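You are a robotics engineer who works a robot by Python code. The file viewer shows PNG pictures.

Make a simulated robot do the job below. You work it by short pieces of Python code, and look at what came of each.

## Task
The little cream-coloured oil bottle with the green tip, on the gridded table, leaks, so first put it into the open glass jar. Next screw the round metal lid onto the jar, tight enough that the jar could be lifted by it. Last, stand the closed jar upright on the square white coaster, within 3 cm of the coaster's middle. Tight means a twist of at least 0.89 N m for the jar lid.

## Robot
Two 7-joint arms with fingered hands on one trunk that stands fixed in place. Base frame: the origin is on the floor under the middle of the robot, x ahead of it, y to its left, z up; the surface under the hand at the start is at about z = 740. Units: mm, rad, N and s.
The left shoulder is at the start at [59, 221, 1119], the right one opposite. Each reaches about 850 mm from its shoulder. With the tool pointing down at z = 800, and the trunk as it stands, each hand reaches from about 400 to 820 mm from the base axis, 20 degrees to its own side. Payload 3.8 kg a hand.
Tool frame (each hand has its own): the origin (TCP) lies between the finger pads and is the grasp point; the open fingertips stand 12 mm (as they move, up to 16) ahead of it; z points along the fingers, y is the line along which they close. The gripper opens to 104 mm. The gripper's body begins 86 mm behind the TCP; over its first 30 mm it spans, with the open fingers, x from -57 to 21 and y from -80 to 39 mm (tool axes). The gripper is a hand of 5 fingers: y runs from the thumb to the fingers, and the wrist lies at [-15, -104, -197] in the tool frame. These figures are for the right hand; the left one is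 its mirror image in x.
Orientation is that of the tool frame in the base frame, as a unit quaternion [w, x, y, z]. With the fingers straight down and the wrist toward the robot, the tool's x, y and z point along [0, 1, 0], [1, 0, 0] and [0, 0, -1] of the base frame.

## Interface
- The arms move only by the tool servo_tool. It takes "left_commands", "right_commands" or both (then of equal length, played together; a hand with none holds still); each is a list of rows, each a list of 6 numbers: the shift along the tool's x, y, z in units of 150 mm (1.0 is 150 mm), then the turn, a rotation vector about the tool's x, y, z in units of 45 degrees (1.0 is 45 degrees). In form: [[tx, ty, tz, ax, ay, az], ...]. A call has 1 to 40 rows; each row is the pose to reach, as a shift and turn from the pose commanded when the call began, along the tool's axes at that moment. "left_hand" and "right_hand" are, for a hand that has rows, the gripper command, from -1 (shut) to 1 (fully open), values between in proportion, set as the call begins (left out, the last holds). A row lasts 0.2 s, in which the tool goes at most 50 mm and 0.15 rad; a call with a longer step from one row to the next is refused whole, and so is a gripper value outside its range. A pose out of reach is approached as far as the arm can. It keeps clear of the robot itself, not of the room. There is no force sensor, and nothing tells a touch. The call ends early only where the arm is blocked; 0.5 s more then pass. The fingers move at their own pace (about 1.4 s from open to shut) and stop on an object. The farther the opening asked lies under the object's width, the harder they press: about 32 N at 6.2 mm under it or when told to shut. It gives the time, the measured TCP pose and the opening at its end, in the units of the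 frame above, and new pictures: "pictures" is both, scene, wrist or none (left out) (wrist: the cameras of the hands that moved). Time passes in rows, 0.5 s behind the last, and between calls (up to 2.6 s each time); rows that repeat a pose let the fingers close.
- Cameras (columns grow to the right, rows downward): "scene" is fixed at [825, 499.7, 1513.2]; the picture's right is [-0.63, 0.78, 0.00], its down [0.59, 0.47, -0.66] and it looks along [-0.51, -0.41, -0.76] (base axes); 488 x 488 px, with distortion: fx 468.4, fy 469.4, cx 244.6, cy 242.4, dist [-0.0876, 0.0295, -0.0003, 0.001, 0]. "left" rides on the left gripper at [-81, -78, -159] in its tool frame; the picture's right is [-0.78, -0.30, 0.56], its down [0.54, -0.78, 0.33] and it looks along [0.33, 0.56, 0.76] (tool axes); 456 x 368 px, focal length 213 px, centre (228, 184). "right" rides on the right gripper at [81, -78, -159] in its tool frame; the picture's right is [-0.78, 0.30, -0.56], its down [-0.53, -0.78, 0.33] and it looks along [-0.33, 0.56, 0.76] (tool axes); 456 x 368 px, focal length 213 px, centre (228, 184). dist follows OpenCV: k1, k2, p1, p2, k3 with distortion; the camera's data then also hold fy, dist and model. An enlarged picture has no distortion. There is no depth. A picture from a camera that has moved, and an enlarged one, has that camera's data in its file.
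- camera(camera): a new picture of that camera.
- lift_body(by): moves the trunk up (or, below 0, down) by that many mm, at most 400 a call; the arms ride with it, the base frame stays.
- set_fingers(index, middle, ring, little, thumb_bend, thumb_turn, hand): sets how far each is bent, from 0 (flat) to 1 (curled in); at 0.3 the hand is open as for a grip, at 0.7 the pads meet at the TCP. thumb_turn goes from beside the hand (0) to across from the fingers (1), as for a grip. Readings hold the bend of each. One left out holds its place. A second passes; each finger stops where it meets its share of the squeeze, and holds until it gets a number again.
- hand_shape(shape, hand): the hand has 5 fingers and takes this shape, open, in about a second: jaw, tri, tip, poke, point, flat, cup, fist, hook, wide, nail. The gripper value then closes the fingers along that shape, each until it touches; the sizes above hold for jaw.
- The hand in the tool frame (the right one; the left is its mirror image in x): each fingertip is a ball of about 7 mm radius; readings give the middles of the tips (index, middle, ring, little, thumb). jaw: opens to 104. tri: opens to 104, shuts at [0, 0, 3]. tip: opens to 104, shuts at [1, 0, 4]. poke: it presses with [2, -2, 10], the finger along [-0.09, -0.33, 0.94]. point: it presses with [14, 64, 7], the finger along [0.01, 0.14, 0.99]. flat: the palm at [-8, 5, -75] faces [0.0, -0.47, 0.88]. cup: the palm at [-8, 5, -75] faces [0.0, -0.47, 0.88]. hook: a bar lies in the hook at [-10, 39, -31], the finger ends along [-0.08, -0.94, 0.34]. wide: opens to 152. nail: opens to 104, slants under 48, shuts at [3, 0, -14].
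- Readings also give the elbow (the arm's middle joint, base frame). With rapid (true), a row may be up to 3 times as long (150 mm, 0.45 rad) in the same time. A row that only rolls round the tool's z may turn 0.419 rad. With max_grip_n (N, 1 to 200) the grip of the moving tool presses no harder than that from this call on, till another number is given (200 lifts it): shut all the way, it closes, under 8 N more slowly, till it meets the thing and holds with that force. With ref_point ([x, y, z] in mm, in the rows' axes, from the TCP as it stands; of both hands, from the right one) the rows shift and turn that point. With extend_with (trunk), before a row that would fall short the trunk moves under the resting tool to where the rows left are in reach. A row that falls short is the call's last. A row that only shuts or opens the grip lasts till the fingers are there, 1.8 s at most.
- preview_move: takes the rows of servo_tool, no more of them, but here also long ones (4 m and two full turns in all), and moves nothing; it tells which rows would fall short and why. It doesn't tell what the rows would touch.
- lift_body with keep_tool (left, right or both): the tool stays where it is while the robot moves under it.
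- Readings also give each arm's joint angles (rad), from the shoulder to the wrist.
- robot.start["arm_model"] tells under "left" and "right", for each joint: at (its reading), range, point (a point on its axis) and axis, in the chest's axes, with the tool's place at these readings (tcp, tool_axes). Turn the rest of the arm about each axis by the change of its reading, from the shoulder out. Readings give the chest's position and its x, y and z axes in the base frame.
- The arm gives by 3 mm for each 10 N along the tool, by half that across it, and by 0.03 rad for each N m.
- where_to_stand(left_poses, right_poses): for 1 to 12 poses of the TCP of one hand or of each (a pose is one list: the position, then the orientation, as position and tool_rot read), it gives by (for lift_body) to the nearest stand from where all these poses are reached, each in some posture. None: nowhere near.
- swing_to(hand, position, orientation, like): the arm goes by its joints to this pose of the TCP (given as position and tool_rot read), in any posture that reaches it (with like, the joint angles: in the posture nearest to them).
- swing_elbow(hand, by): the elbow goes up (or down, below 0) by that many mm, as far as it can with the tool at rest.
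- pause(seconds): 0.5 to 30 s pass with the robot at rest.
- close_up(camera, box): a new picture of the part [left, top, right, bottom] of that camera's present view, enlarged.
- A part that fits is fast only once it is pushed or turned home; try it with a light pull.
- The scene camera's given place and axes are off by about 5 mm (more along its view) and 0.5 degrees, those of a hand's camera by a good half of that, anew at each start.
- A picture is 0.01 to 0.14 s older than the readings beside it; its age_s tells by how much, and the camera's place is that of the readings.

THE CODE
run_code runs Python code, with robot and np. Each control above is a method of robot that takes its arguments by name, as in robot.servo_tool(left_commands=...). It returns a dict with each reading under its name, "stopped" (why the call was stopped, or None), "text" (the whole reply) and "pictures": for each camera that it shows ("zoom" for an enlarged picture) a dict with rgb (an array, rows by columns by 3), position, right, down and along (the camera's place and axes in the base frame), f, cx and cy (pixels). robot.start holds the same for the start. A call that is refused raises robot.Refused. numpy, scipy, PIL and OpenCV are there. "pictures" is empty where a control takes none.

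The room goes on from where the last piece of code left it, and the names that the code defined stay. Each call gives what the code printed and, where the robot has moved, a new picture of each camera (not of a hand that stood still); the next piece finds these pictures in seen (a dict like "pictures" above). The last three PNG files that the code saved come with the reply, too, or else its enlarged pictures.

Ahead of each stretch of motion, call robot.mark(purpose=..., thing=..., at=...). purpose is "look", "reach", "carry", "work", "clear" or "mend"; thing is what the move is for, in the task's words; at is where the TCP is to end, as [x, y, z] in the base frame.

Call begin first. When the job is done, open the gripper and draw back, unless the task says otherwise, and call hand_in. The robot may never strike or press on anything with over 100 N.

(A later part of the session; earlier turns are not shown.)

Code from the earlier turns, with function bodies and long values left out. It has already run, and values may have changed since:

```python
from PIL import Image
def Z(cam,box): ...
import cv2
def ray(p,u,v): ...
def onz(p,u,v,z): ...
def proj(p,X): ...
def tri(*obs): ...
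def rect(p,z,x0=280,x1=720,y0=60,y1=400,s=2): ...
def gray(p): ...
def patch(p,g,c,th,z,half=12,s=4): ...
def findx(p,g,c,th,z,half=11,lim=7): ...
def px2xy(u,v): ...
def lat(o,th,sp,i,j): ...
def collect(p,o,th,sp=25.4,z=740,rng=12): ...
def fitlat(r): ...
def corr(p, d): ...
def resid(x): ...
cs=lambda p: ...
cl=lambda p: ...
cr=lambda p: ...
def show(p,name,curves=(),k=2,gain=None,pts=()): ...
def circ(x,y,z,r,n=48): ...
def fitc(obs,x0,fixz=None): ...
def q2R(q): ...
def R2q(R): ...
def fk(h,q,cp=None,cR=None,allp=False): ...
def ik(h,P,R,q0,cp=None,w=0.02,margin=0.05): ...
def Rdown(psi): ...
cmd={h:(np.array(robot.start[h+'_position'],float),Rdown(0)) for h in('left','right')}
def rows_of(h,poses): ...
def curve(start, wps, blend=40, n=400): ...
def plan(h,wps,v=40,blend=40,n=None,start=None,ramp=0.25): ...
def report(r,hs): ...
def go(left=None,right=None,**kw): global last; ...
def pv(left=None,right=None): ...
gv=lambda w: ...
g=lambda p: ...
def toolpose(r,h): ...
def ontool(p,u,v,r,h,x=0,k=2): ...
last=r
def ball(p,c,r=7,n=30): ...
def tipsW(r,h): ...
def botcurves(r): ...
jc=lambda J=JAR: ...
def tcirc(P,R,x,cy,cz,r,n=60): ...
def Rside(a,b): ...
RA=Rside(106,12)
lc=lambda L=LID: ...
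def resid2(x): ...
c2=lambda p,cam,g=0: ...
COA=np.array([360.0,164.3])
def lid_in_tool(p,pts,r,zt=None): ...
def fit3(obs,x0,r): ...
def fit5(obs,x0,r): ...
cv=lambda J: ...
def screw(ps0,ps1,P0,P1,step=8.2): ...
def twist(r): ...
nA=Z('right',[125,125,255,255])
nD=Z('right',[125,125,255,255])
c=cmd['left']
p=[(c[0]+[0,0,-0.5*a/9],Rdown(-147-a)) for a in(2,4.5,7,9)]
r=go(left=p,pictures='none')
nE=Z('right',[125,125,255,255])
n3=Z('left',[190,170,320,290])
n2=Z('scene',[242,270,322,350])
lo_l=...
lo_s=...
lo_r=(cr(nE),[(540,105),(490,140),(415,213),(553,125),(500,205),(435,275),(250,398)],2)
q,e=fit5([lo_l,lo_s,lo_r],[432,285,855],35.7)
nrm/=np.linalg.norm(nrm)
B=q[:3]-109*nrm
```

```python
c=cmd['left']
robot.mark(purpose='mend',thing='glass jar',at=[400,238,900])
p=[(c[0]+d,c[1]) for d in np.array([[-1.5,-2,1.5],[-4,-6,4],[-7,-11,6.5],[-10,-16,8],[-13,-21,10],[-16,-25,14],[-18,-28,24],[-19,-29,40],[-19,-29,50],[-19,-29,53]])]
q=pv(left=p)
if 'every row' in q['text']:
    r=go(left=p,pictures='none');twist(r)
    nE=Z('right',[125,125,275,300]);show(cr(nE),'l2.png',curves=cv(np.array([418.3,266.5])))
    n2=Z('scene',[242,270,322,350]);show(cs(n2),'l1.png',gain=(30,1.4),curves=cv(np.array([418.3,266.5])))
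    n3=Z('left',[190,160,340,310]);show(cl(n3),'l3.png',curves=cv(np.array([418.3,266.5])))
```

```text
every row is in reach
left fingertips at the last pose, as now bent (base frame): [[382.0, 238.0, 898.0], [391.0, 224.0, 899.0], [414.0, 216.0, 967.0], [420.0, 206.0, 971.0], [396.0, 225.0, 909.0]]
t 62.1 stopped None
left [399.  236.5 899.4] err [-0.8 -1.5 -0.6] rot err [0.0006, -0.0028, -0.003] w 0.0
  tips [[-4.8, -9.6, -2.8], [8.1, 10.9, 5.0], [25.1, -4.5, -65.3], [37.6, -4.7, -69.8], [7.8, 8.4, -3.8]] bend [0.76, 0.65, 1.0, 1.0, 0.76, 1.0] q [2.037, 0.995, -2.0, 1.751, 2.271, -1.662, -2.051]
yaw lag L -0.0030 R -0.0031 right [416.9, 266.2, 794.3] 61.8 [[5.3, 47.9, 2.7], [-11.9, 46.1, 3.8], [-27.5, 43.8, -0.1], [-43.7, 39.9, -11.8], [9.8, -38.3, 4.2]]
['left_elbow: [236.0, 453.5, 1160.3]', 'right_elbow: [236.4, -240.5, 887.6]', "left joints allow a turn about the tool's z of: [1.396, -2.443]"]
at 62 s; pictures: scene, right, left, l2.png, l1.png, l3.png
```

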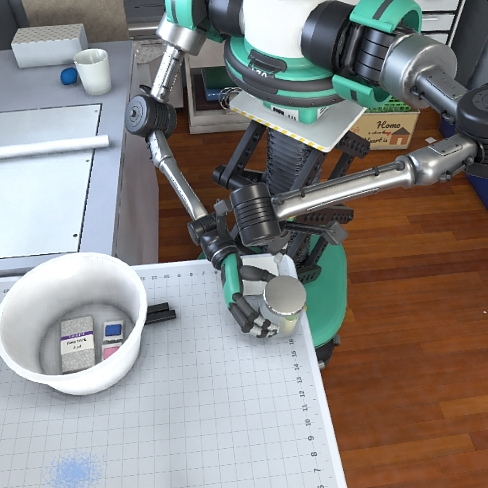

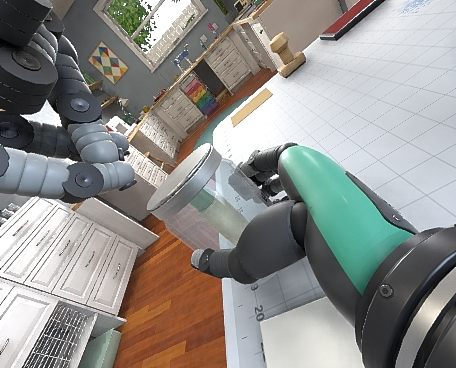

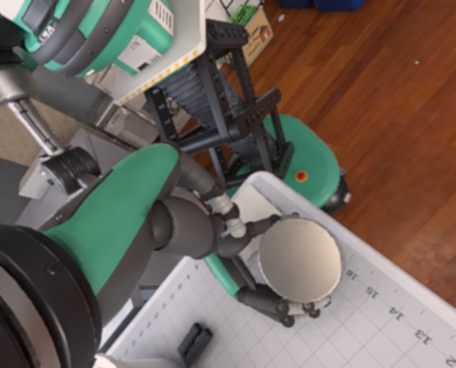

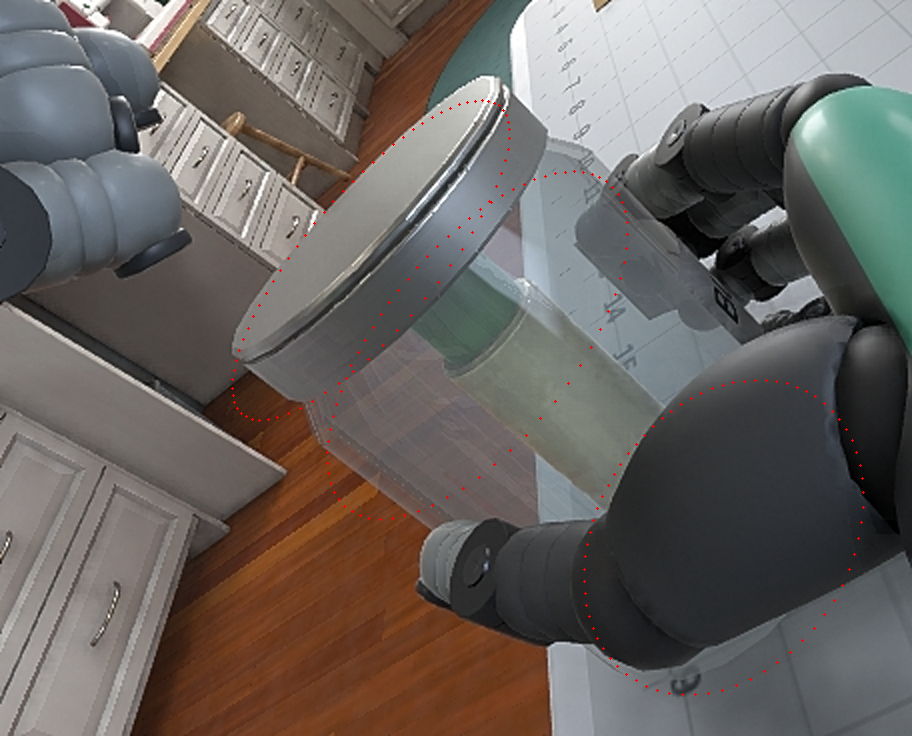

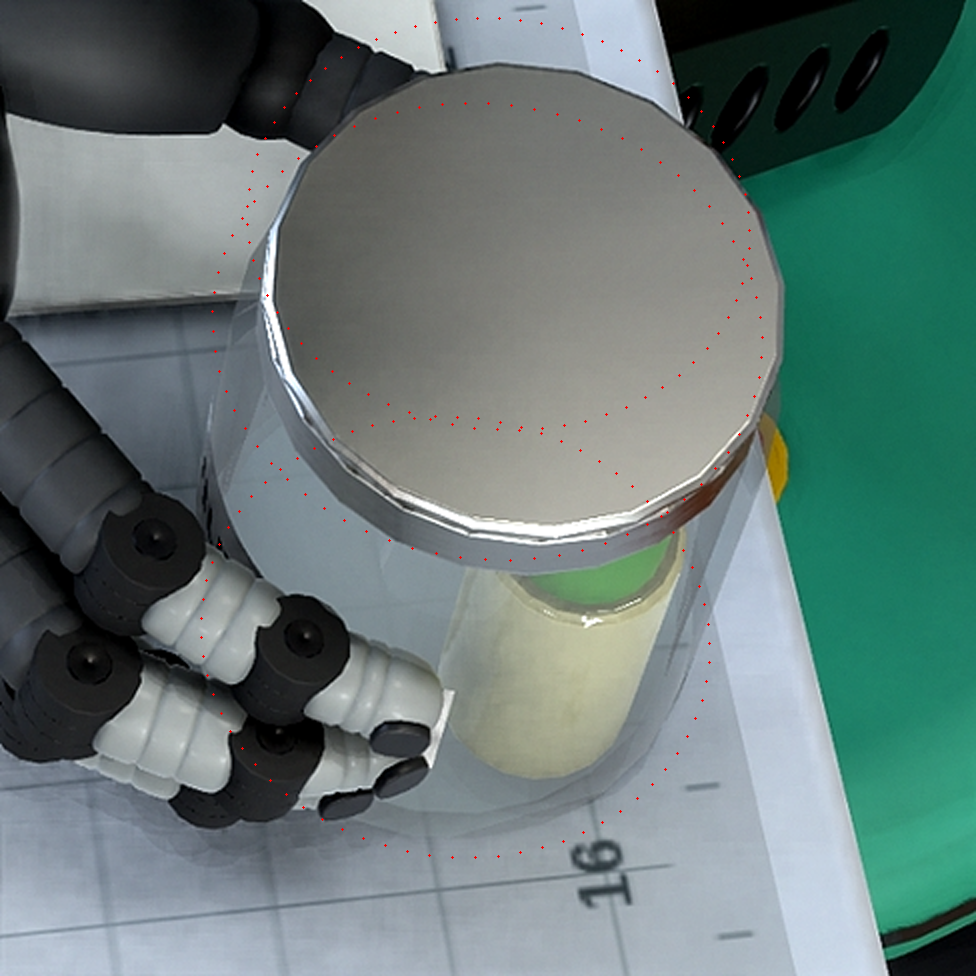

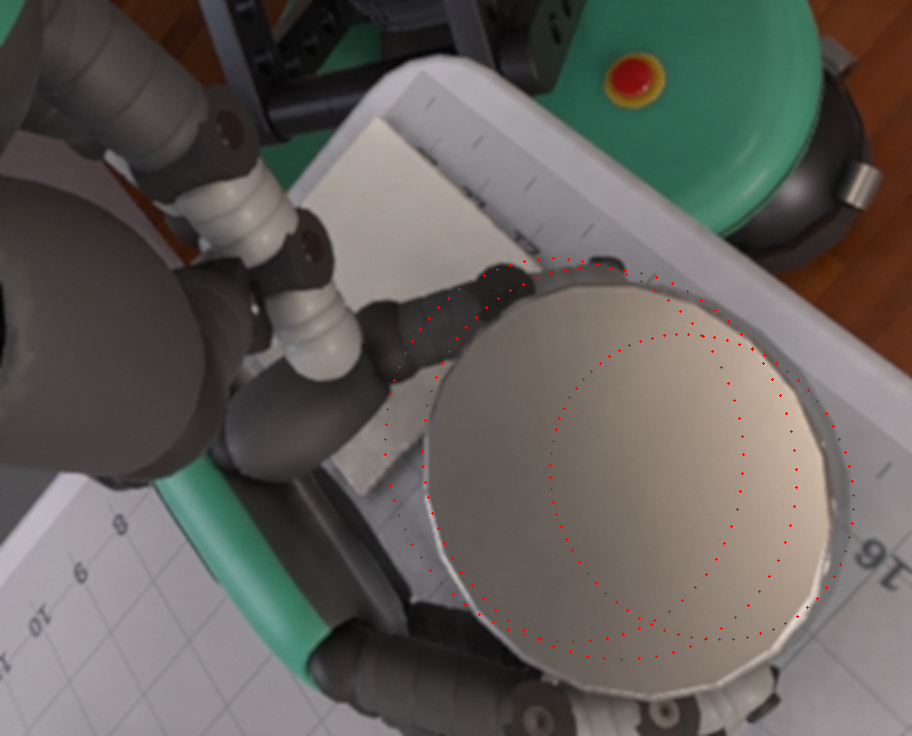

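```python
nF=Z('right',[125,125,255,255])
def crop(p,box,k=4,g=(40,1.7)):
    im=p['rgb'][box[1]:box[3],box[0]:box[2]].astype(float);im=np.clip((im-g[0])*g[1],0,255).astype(np.uint8)
    return cv2.resize(im,None,fx=k,fy=k,interpolation=cv2.INTER_CUBIC)
bx=(200,40,456,290)
for nm,p in(('l1.png',nA),('l2.png',nD),('l3.png',nF)): Image.fromarray(crop(p,bx)).save(nm)
```

```text
at 62 s; pictures: l1.png, l2.png, l3.png
```

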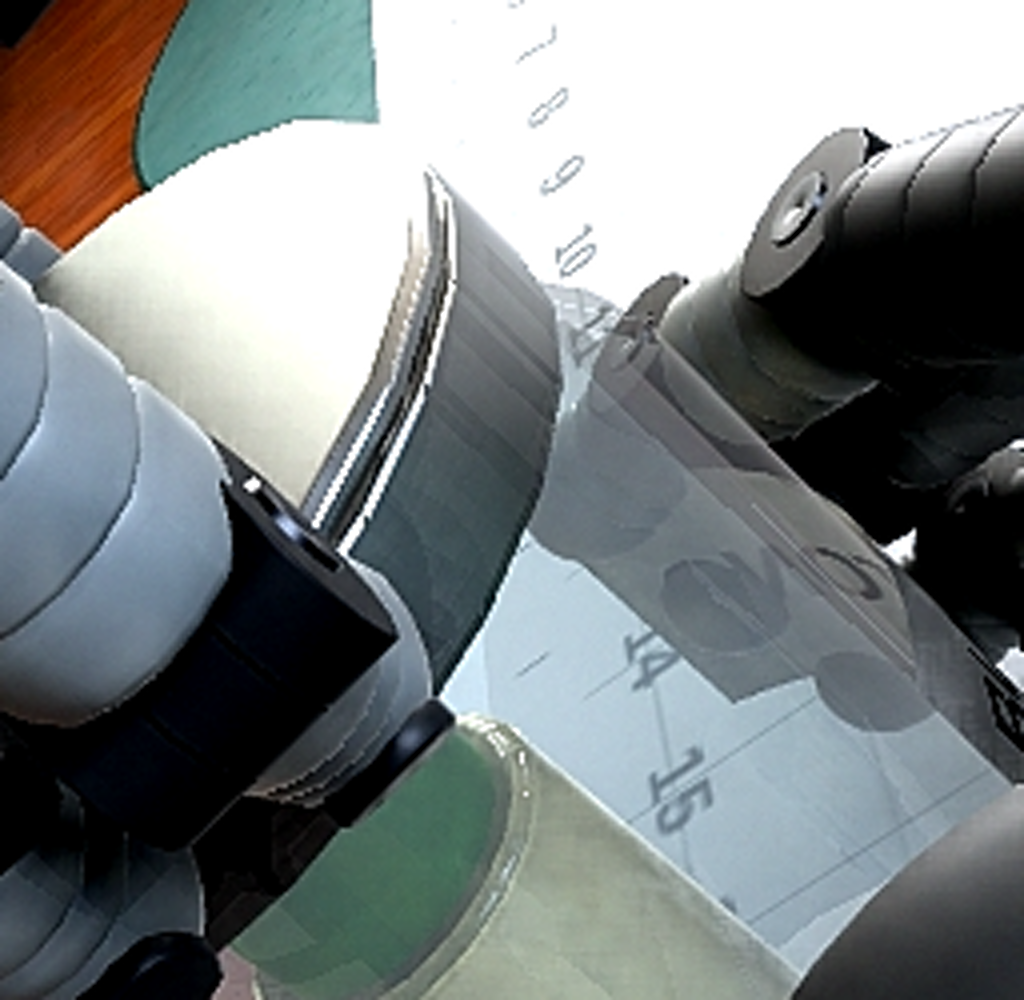

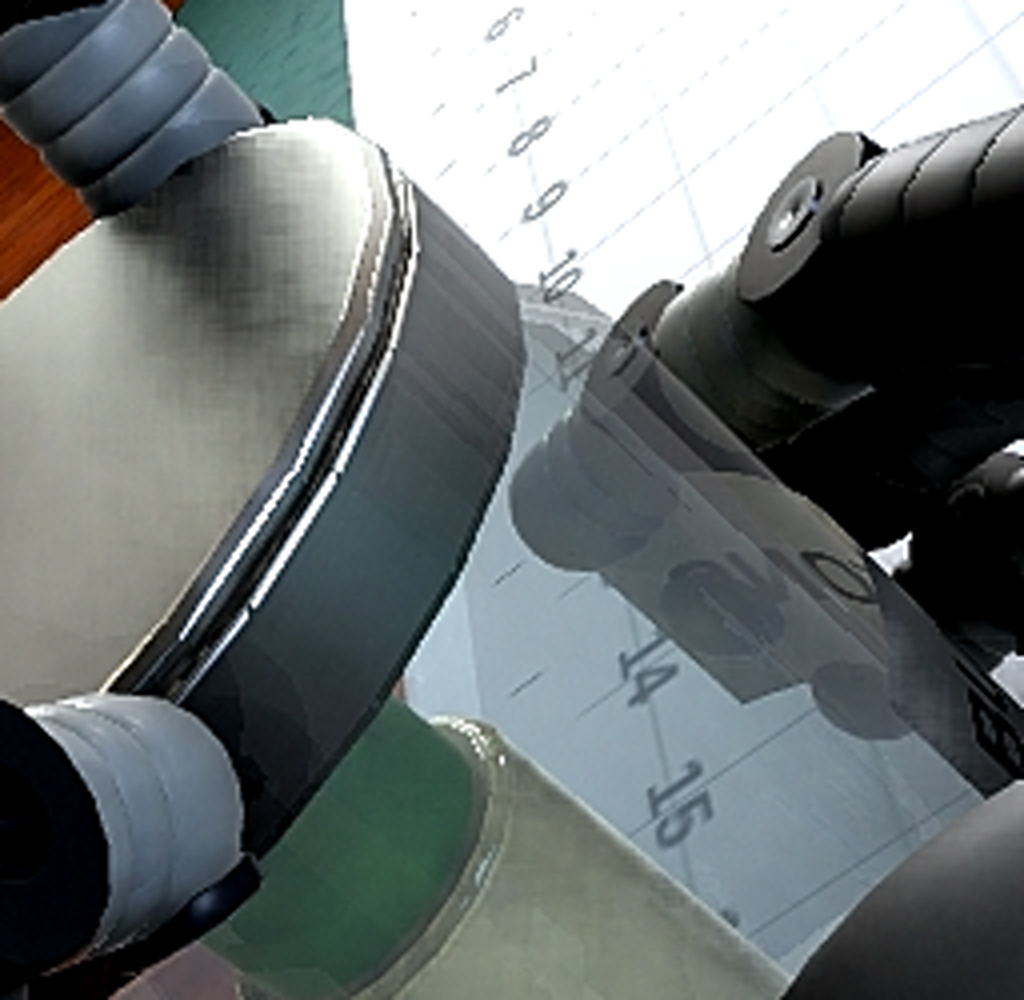

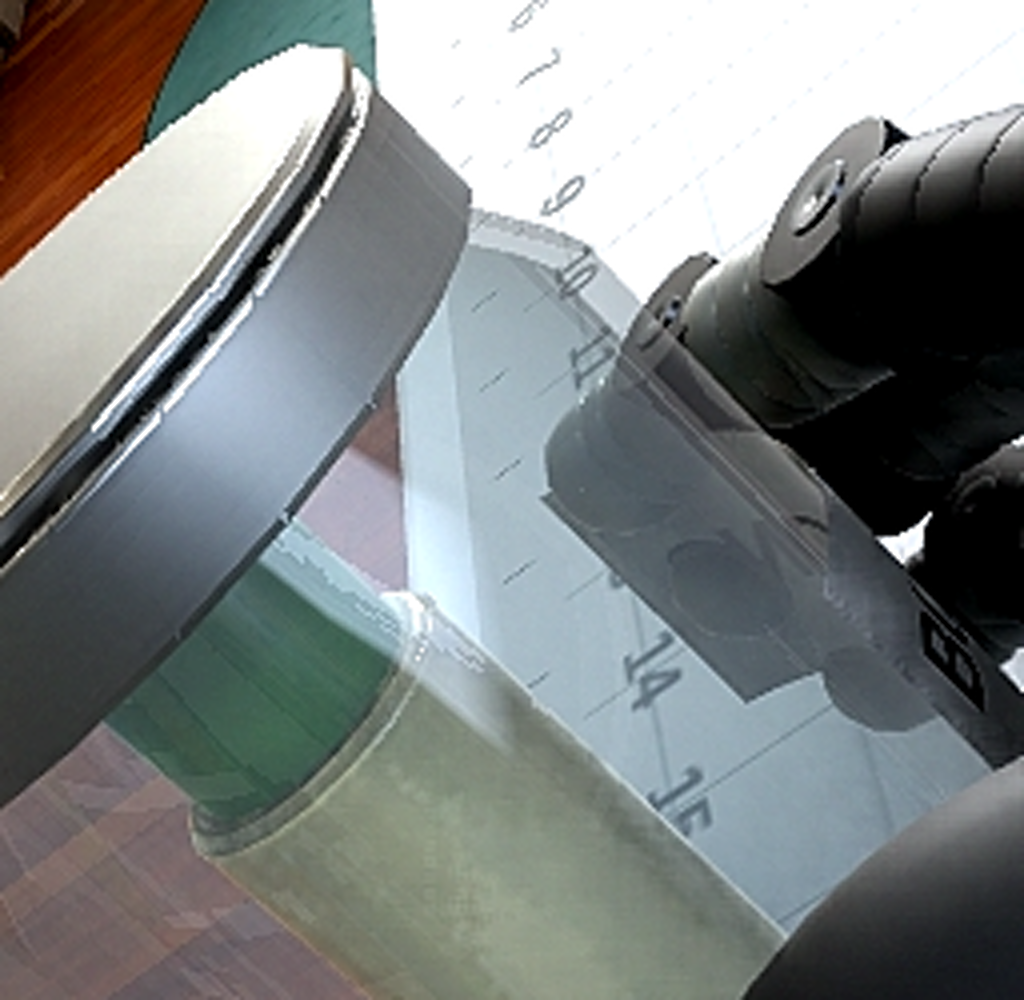

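```python
lo_l=(cl(n3),[(568,287),(632,288),(700,308),(760,355),(803,415),(826,485),(829,555),(810,615),(772,660),(715,686),(650,693),(583,685),(522,655),(470,602),(437,535),(427,465),(432,400),(458,345),(505,305)],2)
lo_s=(cs(n2),[(497,68),(570,78),(645,105),(707,152),(752,215),(777,287),(776,358),(752,424),(704,479),(637,513),(558,524),(477,514),(402,482),(338,428),(295,358),(276,283),(284,210),(315,150),(365,105),(427,77)],2)
lo_r=(cr(nE),[(478,77),(440,103),(375,165),(305,240),(252,305),(234,345),(492,95),(445,160),(375,235),(300,310)],2)
q,e=fit5([lo_l,lo_s,lo_r],[425,278,855],35.7);print(q,e,'tilt',np.degrees(np.arctan(np.hypot(q[3],q[4])/100)),'toward',np.degrees(np.arctan2(-q[4],-q[3])))
nrm=np.array([-q[3],-q[4],100]);nrm/=np.linalg.norm(nrm);B=q[:3]-109*nrm;print('base centre',B)
pL=plan('left',[(np.r_[405,255,950],Rdown(-150)),(np.r_[420,420,1010],Rdown(-80))],v=45,blend=60)
print(len(pL));pv(left=pL)
```

```text
[426.24 278.18 853.83  -8.   -14.9 ] 0.69 tilt 9.600756072051443 toward 61.771030940721275
base centre [417.64 262.17 746.35]
14
every row is in reach
left fingertips at the last pose, as now bent (base frame): [[413.0, 428.0, 1014.0], [429.0, 409.0, 1005.0], [443.0, 428.0, 1077.0], [455.0, 431.0, 1081.0], [428.0, 412.0, 1015.0]]
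at 62 s; pictures: scene
```

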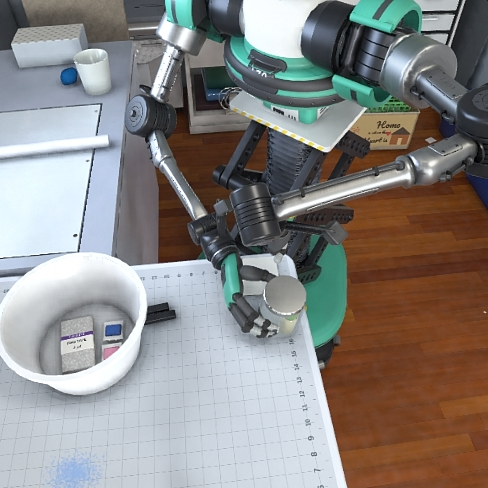

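```python
robot.mark(purpose='mend',thing='glass jar',at=[416.9,263.8,793])
c=cmd['right']
r=go(left=pL,right=[c,c]+plan('right',[(c[0]+[0,-4.3,0],c[1])],n=3),left_hand=1,right_hand=gv(95),pictures='none')
J1=np.array([417.5,262.0])
cv2_=lambda J:[circ(*J,741,39.9,72),circ(*J,826,40,72),circ(*J,849.3,35.7,72)]
nE=Z('right',[125,125,275,300]);show(cr(nE),'l2.png',curves=cv2_(J1))
n2=Z('scene',[242,265,322,345]);show(cs(n2),'l1.png',gain=(30,1.4),curves=cv2_(J1))
```

```text
t 65.2 stopped None
left [ 421.6  421.1 1010.7] err [1.6 1.1 0.7] rot err [0.0, 0.0, -0.0043] w 97.0
  tips [[-8.9, 58.5, 2.7], [7.7, 58.7, 4.2], [25.0, -6.6, -56.0], [35.9, -8.1, -62.1], [0.1, -58.8, 1.0]] bend [0.3, 0.3, 0.95, 0.96, 0.35, 0.97] q [2.246, 1.532, -1.84, 1.58, 2.224, -1.628, -1.257]
right [417.  263.8 791.9] err [ 0.14 -0.48 -0.68] rot err [-0.0008, -0.0011, -0.0008] w 94.9
  tips [[5.8, 55.1, 4.1], [-11.2, 55.2, 4.6], [-27.9, 55.0, 0.5], [-43.0, 53.9, -16.4], [-0.3, -55.2, 3.0]] bend [0.33, 0.33, 0.33, 0.34, 0.35, 0.98] q [0.792, 0.185, -1.342, 1.426, -2.454, 0.038, -1.738]
at 66 s; pictures: scene, right, left, l2.png, l1.png
```

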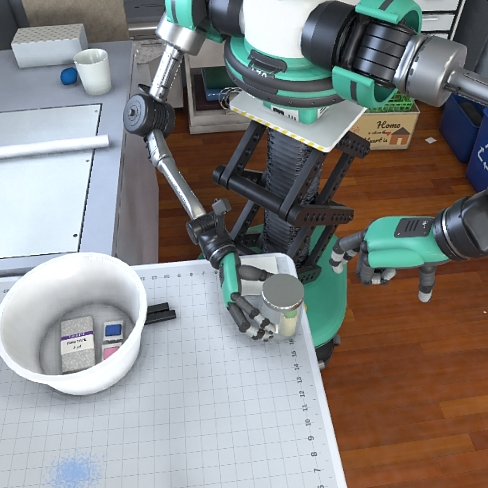

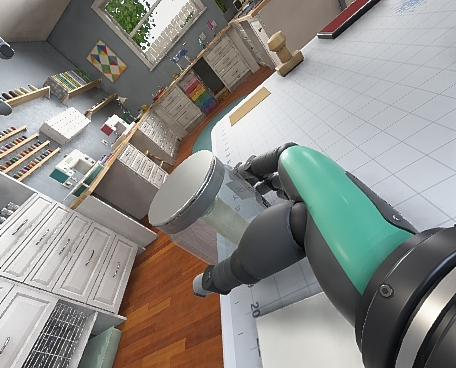

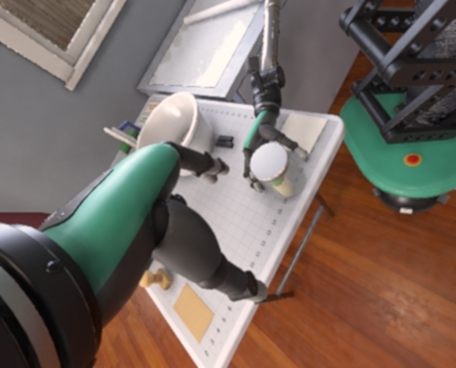

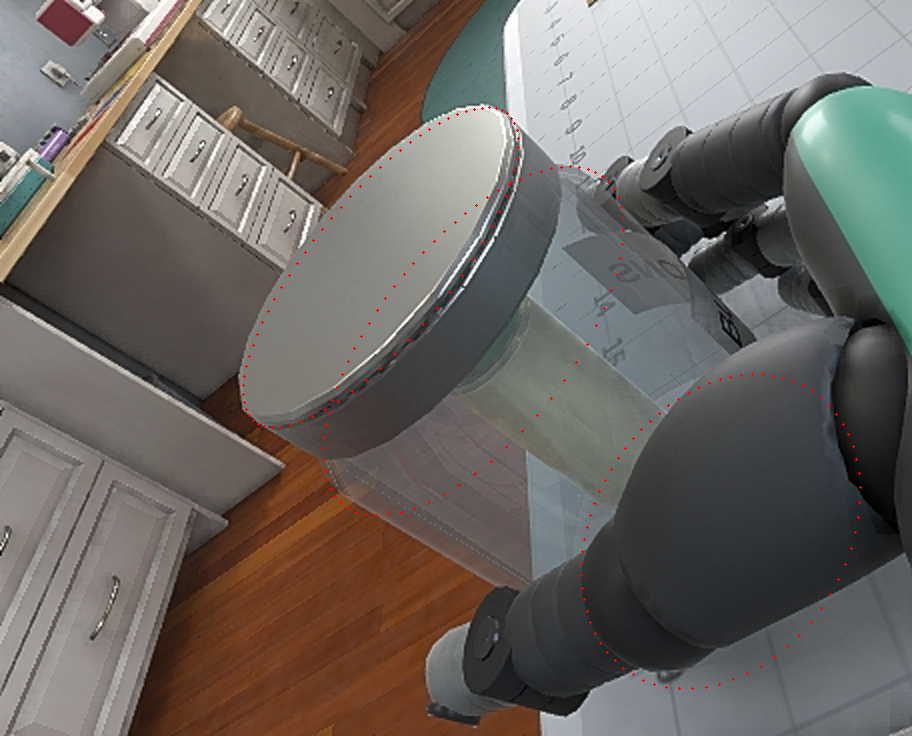

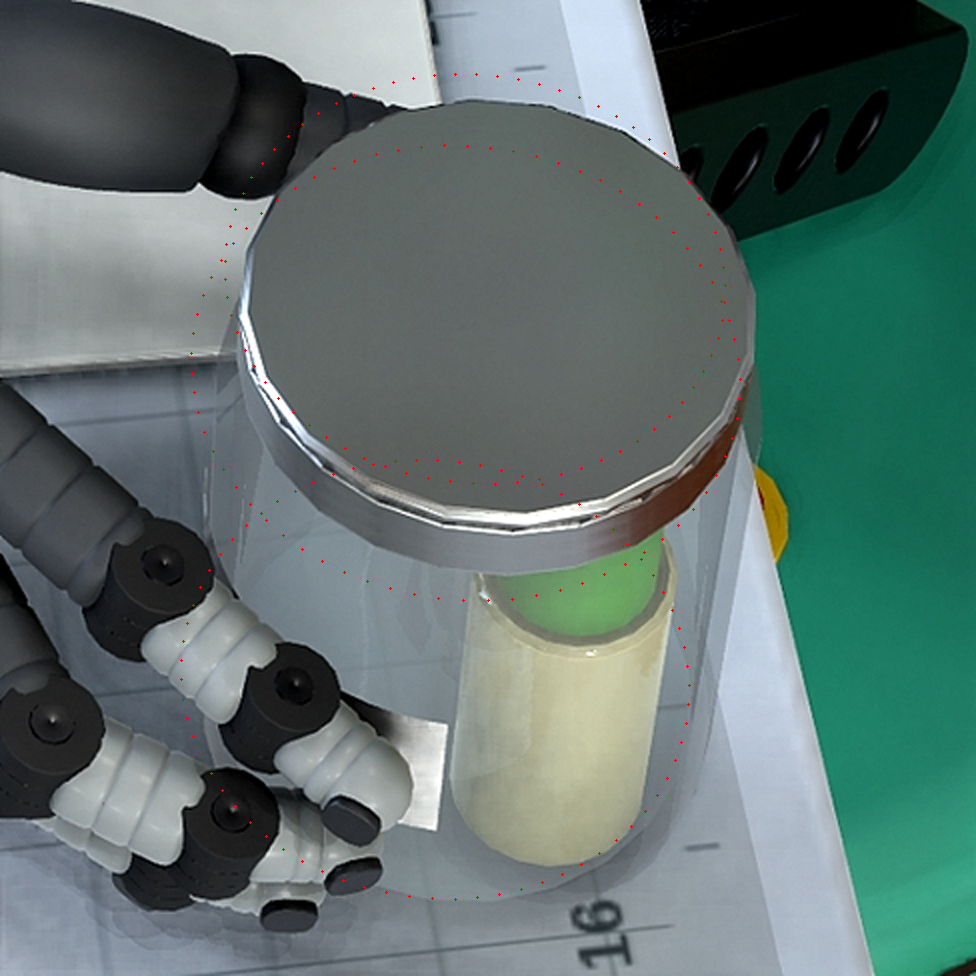

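```python
lo_s=(cs(n2),[(478,102),(552,108),(625,132),(685,175),(728,232),(749,298),(745,367),(718,429),(668,476),(602,503),(525,511),(448,502),(378,474),(312,425),(268,362),(249,300),(258,240),(292,183),(340,138),(405,111)],2)
lo_r=(cr(nE),[(465,108),(490,108),(505,135),(490,190),(440,272),(388,343),(330,388),(280,412),(252,412),(240,378),(260,320),(320,218),(400,143)],2)
q,e=fit5([lo_s,lo_r],[418,267,849],35.7);print(q,e)
nG=Z('right',[125,125,255,255]);Image.fromarray(crop(nG,bx)).save('l3.png')
for nm,p in(('l1.png',nA),('l2.png',nD)): Image.fromarray(crop(p,bx,g=(20,1.2))).save(nm)
Image.fromarray(crop(nG,bx,g=(20,1.2))).save('l3.png')
J2=q[:2]
```

```text
[418.81 267.79 849.1    1.01  -1.24] 0.31
at 68 s; pictures: l1.png, l2.png, l3.png
```

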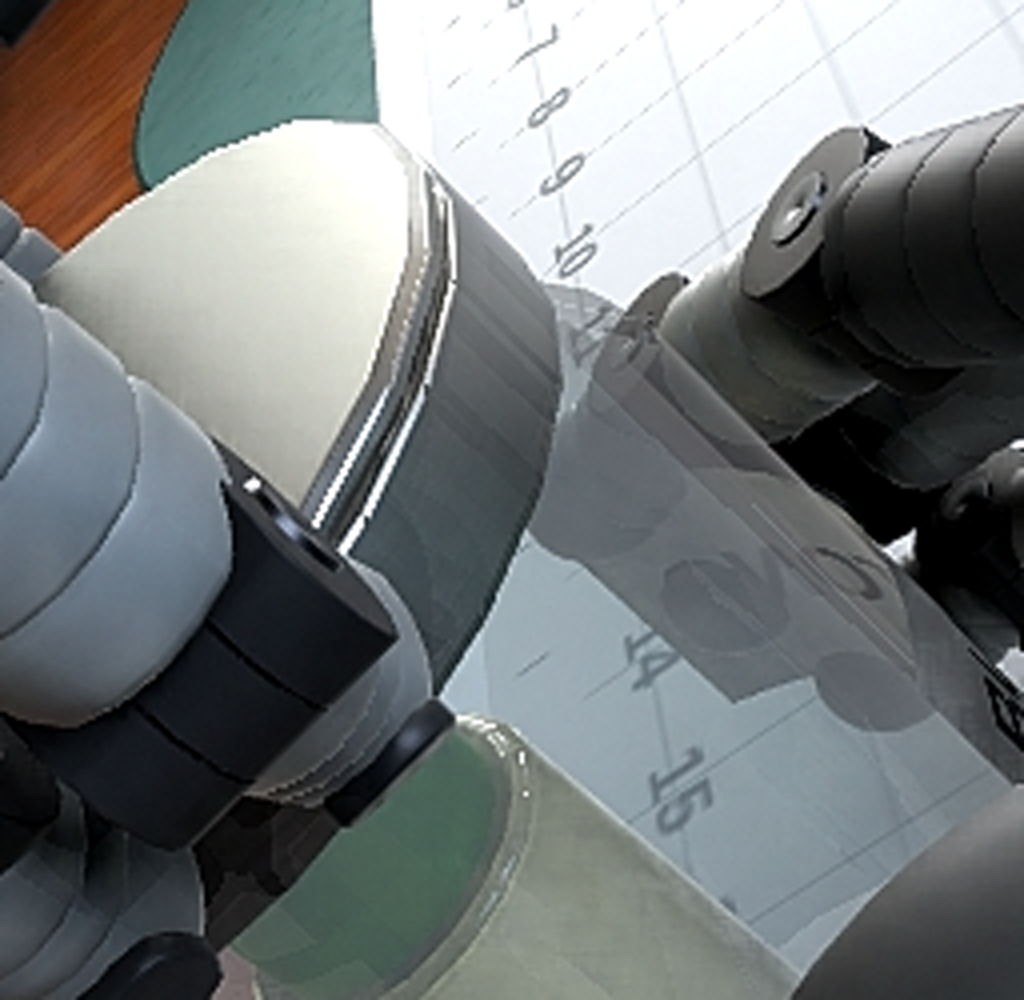

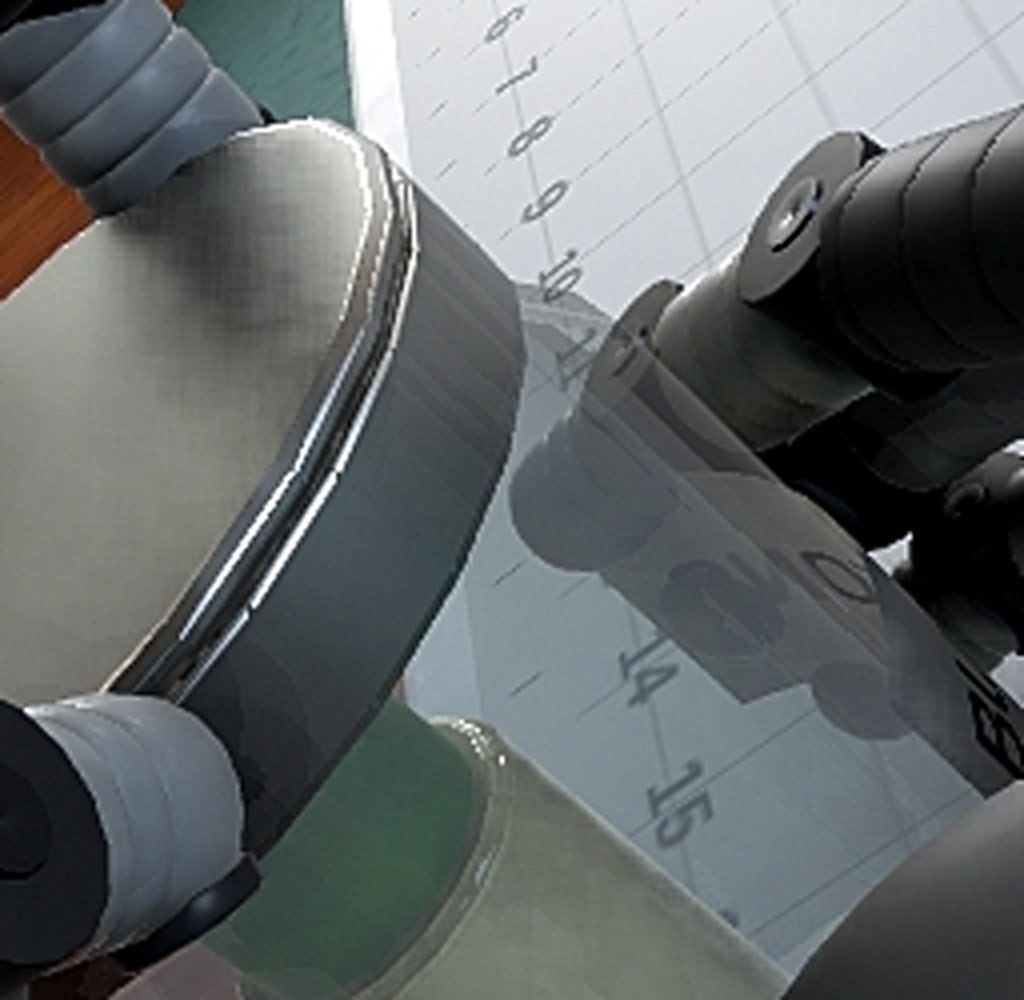

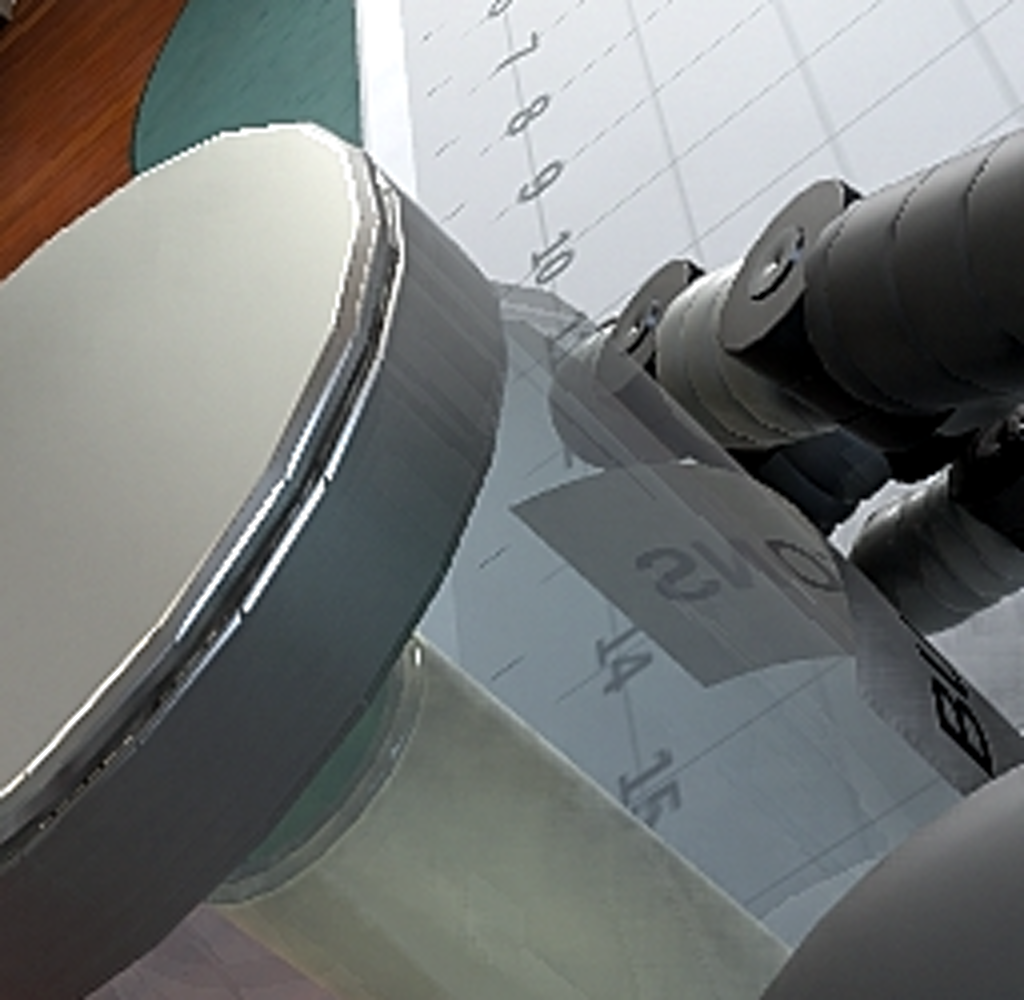

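```python
c=cmd['right']
robot.mark(purpose='reach',thing='closed glass jar',at=[417.8,269,793])
G=np.r_[417.6,269.3,793.0]
r=go(right=[(G,RA)]*2,right_hand=gv(88),pictures='none')
r=go(right=[cmd['right']],right_hand=-1,max_grip_n=200,pictures='none')
Pg,Rg=toolpose(r,'right');jt=Rg.T@(np.r_[J2,Pg[2]]-Pg);print('jar axis in tool',jt)
RB=Rside(109,12);T=np.r_[COA,0]-RB@jt;T[2]=Pg[2]+2.6
pC=[cmd['right']]*2+plan('right',[(G+[0,0,24],RA),(T+[0,0,20],RB),(T,RB)],v=22,blend=16,ramp=0.3)
print(len(pC),T)
pOut=plan('right',[(T-65*RB[:,2],RB),(T-110*RB[:,2]+[0,0,110],Rside(110,22))],start=(T,RB),v=40,blend=40)
q=pv(right=pC+pOut)
if 'every row' in q['text']:
    robot.mark(purpose='carry',thing='closed glass jar',at=T.tolist())
    r=go(right=pC,pictures='none')
    cv3=lambda J:[circ(*J,743.5,39.9,72),circ(*J,852.5,35.7,72)]
    n2=Z('scene',[212,222,302,312]);show(cs(n2),'l1.png',gain=(30,1.2),curves=cv3(COA))
    n3=Z('left',[250,75,345,170]);show(cl(n3),'l3.png',curves=cv3(COA))
```

```text
t 68.4 stopped None
right [418.6 267.6 793.1] err [ 1.  -1.7  0.1] rot err [-0.0008, -0.0011, -0.0008] w 91.6
  tips [[5.6, 51.6, 4.3], [-10.6, 51.4, 3.9], [-28.3, 51.8, -0.2], [-42.7, 51.8, -15.7], [-0.4, -52.8, 3.5]] bend [0.36, 0.36, 0.36, 0.36, 0.33, 0.98] q [0.799, 0.168, -1.346, 1.405, -2.452, 0.035, -1.738]
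t 69.7 stopped None
right [418.4 267.7 793.1] err [ 0.8 -1.6  0.1] rot err [-0.0037, -0.0024, 0.0004] w 75.5
  tips [[6.5, 43.2, 4.7], [-10.6, 44.5, 4.1], [-28.0, 42.7, -0.2], [-42.1, 41.2, -11.6], [1.6, -44.3, 4.2]] bend [0.42, 0.42, 0.43, 0.46, 0.41, 0.98] q [0.798, 0.168, -1.346, 1.407, -2.452, 0.035, -1.74]
jar axis in tool [-0.01  0.42 -0.02]
12 [359.6  164.19 795.7 ]
every row is in reach
right fingertips at the last pose, as now bent (base frame): [[433.0, 82.0, 932.0], [436.0, 77.0, 916.0], [439.0, 67.0, 903.0], [442.0, 51.0, 893.0], [353.0, 51.0, 928.0]]
t 72.6 stopped None
right [359.5 165.5 796.4] err [-0.1   1.31  0.7 ] rot err [0.0054, -0.0015, 0.0012] w 71.5
  tips [[6.5, 43.2, 4.7], [-10.6, 44.5, 4.1], [-28.0, 42.7, -0.2], [-43.1, 40.4, -11.6], [-0.3, -43.2, 3.2]] bend [0.42, 0.42, 0.43, 0.46, 0.45, 0.99] q [0.744, 0.559, -1.395, 1.801, -2.423, -0.012, -1.751]
at 73 s; pictures: scene, right, l1.png, l3.png
```

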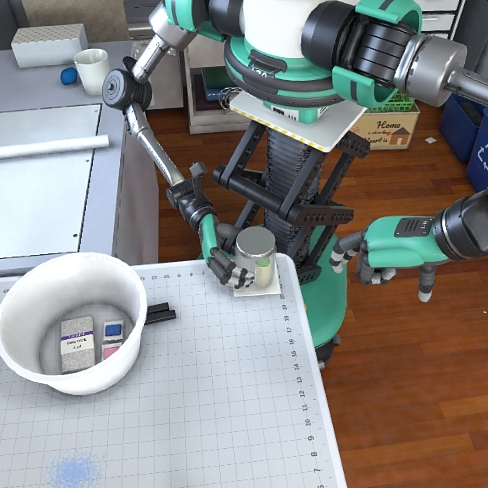

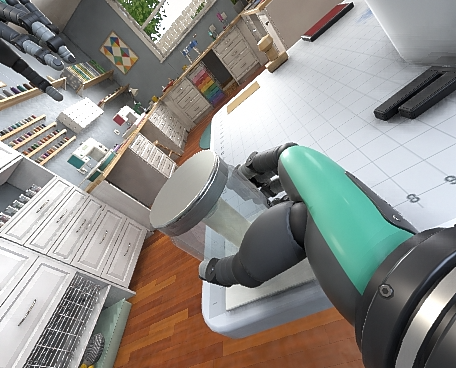

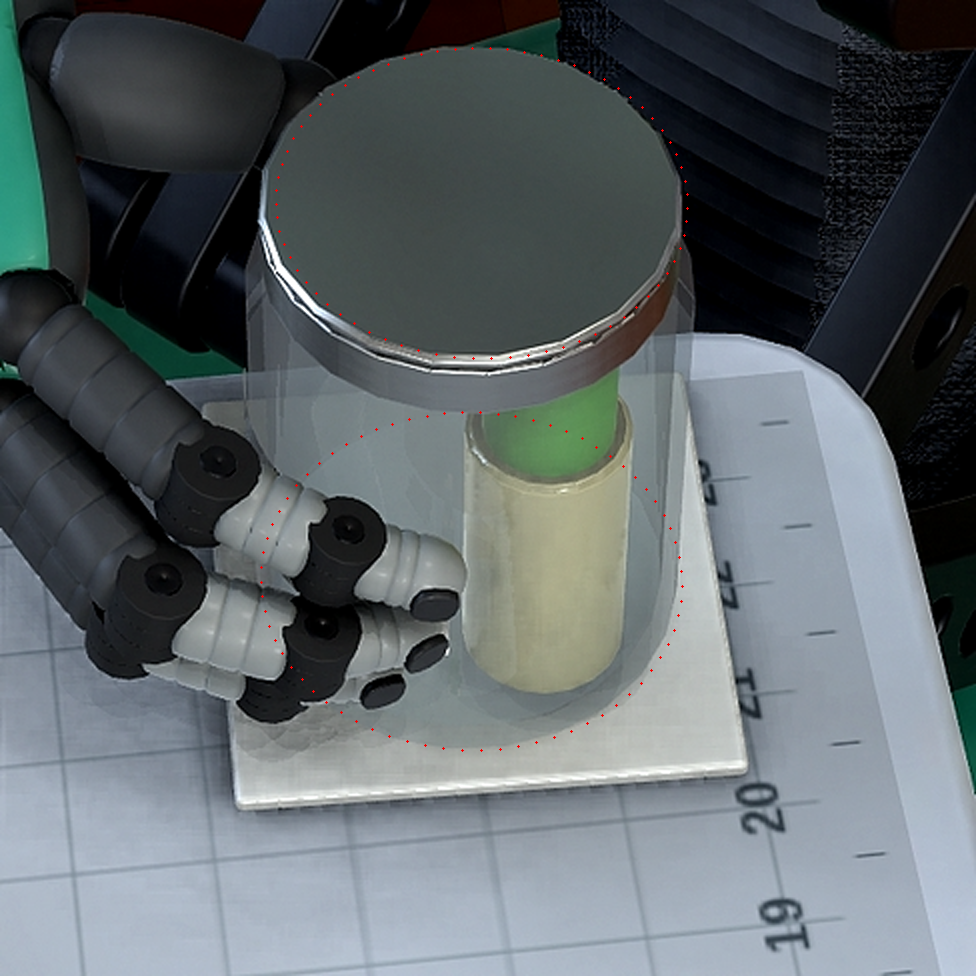

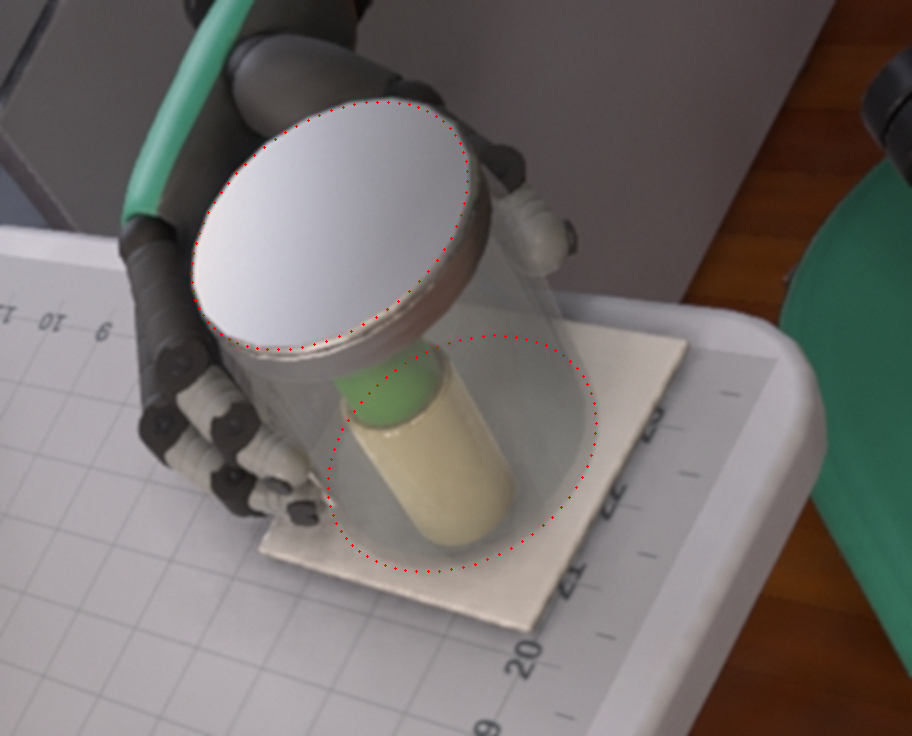

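```python
robot.mark(purpose='clear',thing='closed glass jar',at=pOut[-1][0].tolist())
c=cmd['right']
r=go(right=[c]*4+pOut,right_hand=1,pictures='none')
n2=Z('scene',[212,222,302,312]);show(cs(n2),'l1.png',gain=(30,1.2),curves=cv3(COA))
n3=Z('left',[250,75,345,170]);show(cl(n3),'l3.png',curves=cv3(COA))
```

```text
t 80.9 stopped None
right [395.   60.5 928.9] err [ 0.37 -1.95  0.33] rot err [-0.0013, 0.0003, -0.004] w 98.5
  tips [[5.9, 58.4, 2.9], [-11.6, 59.1, 3.8], [-27.9, 59.7, -0.6], [-44.0, 56.2, -19.4], [-0.3, -60.0, 2.3]] bend [0.3, 0.3, 0.3, 0.3, 0.33, 0.97] q [1.456, 0.979, -1.696, 2.194, -2.135, 0.113, -1.587]
at 82 s; pictures: scene, right, l1.png, l3.png
```

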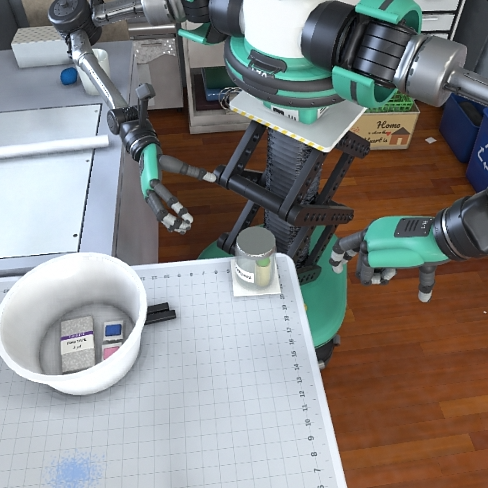

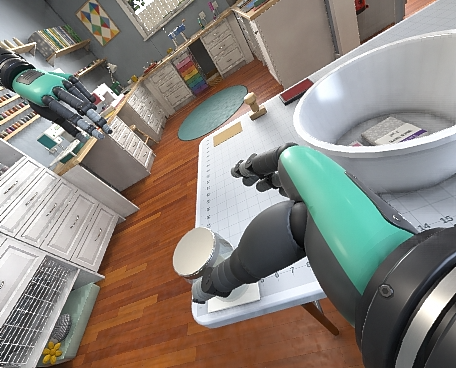

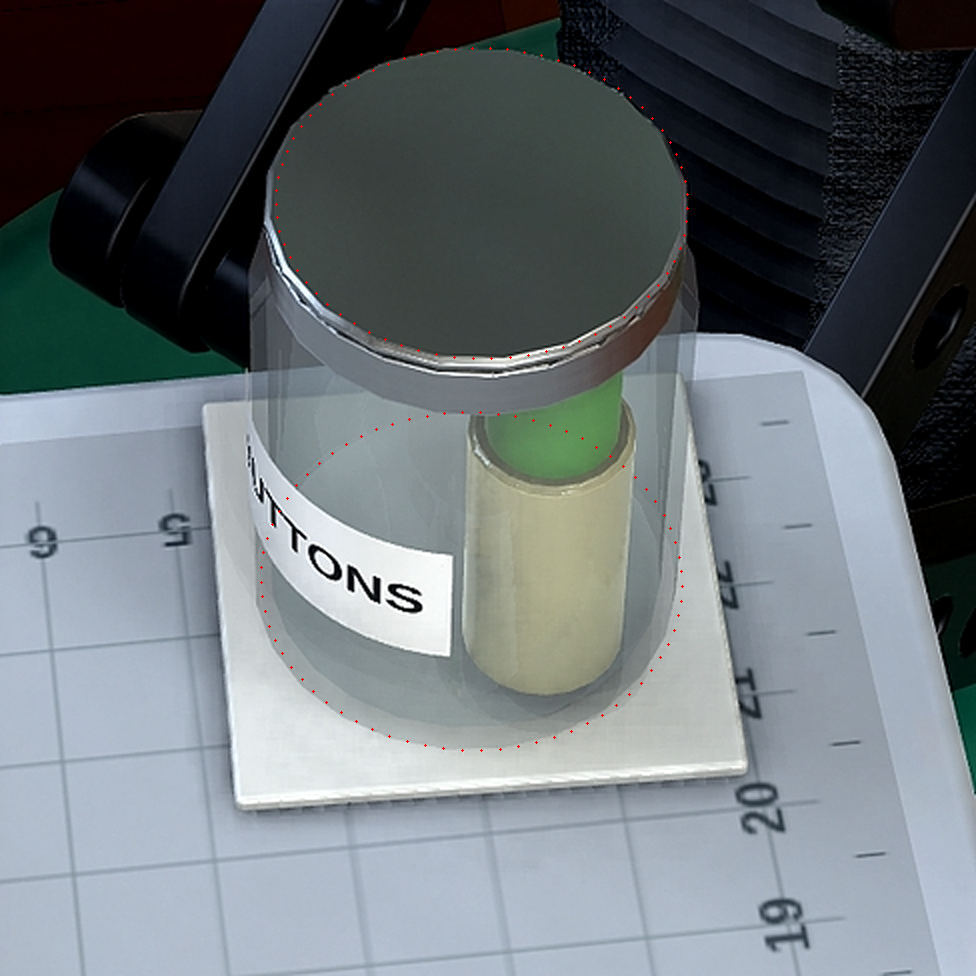

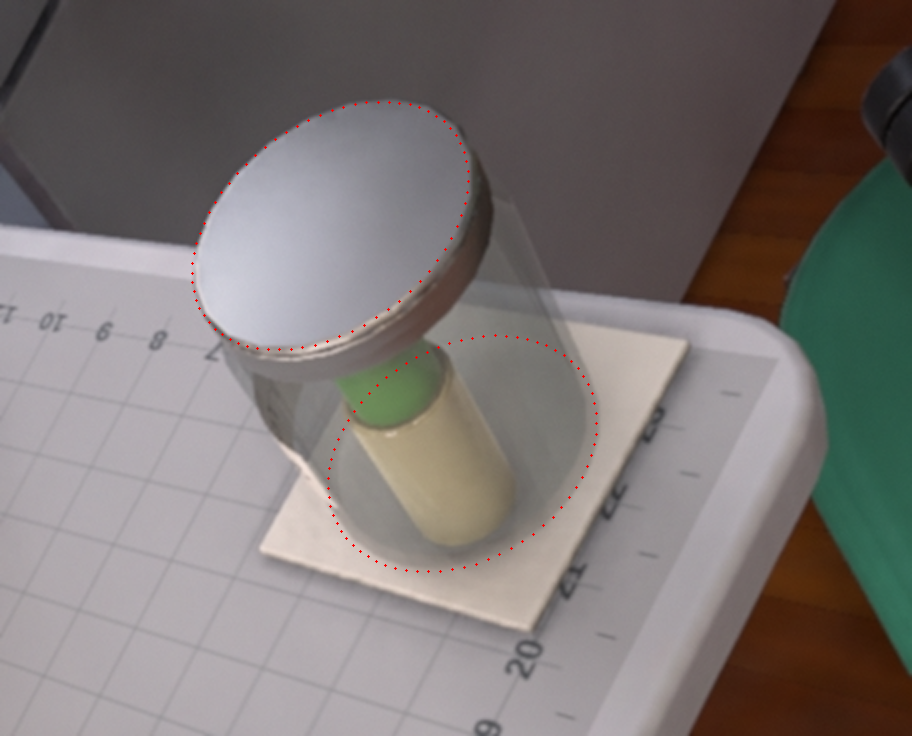

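Request:
hand_in()

```text
Handed in.
```

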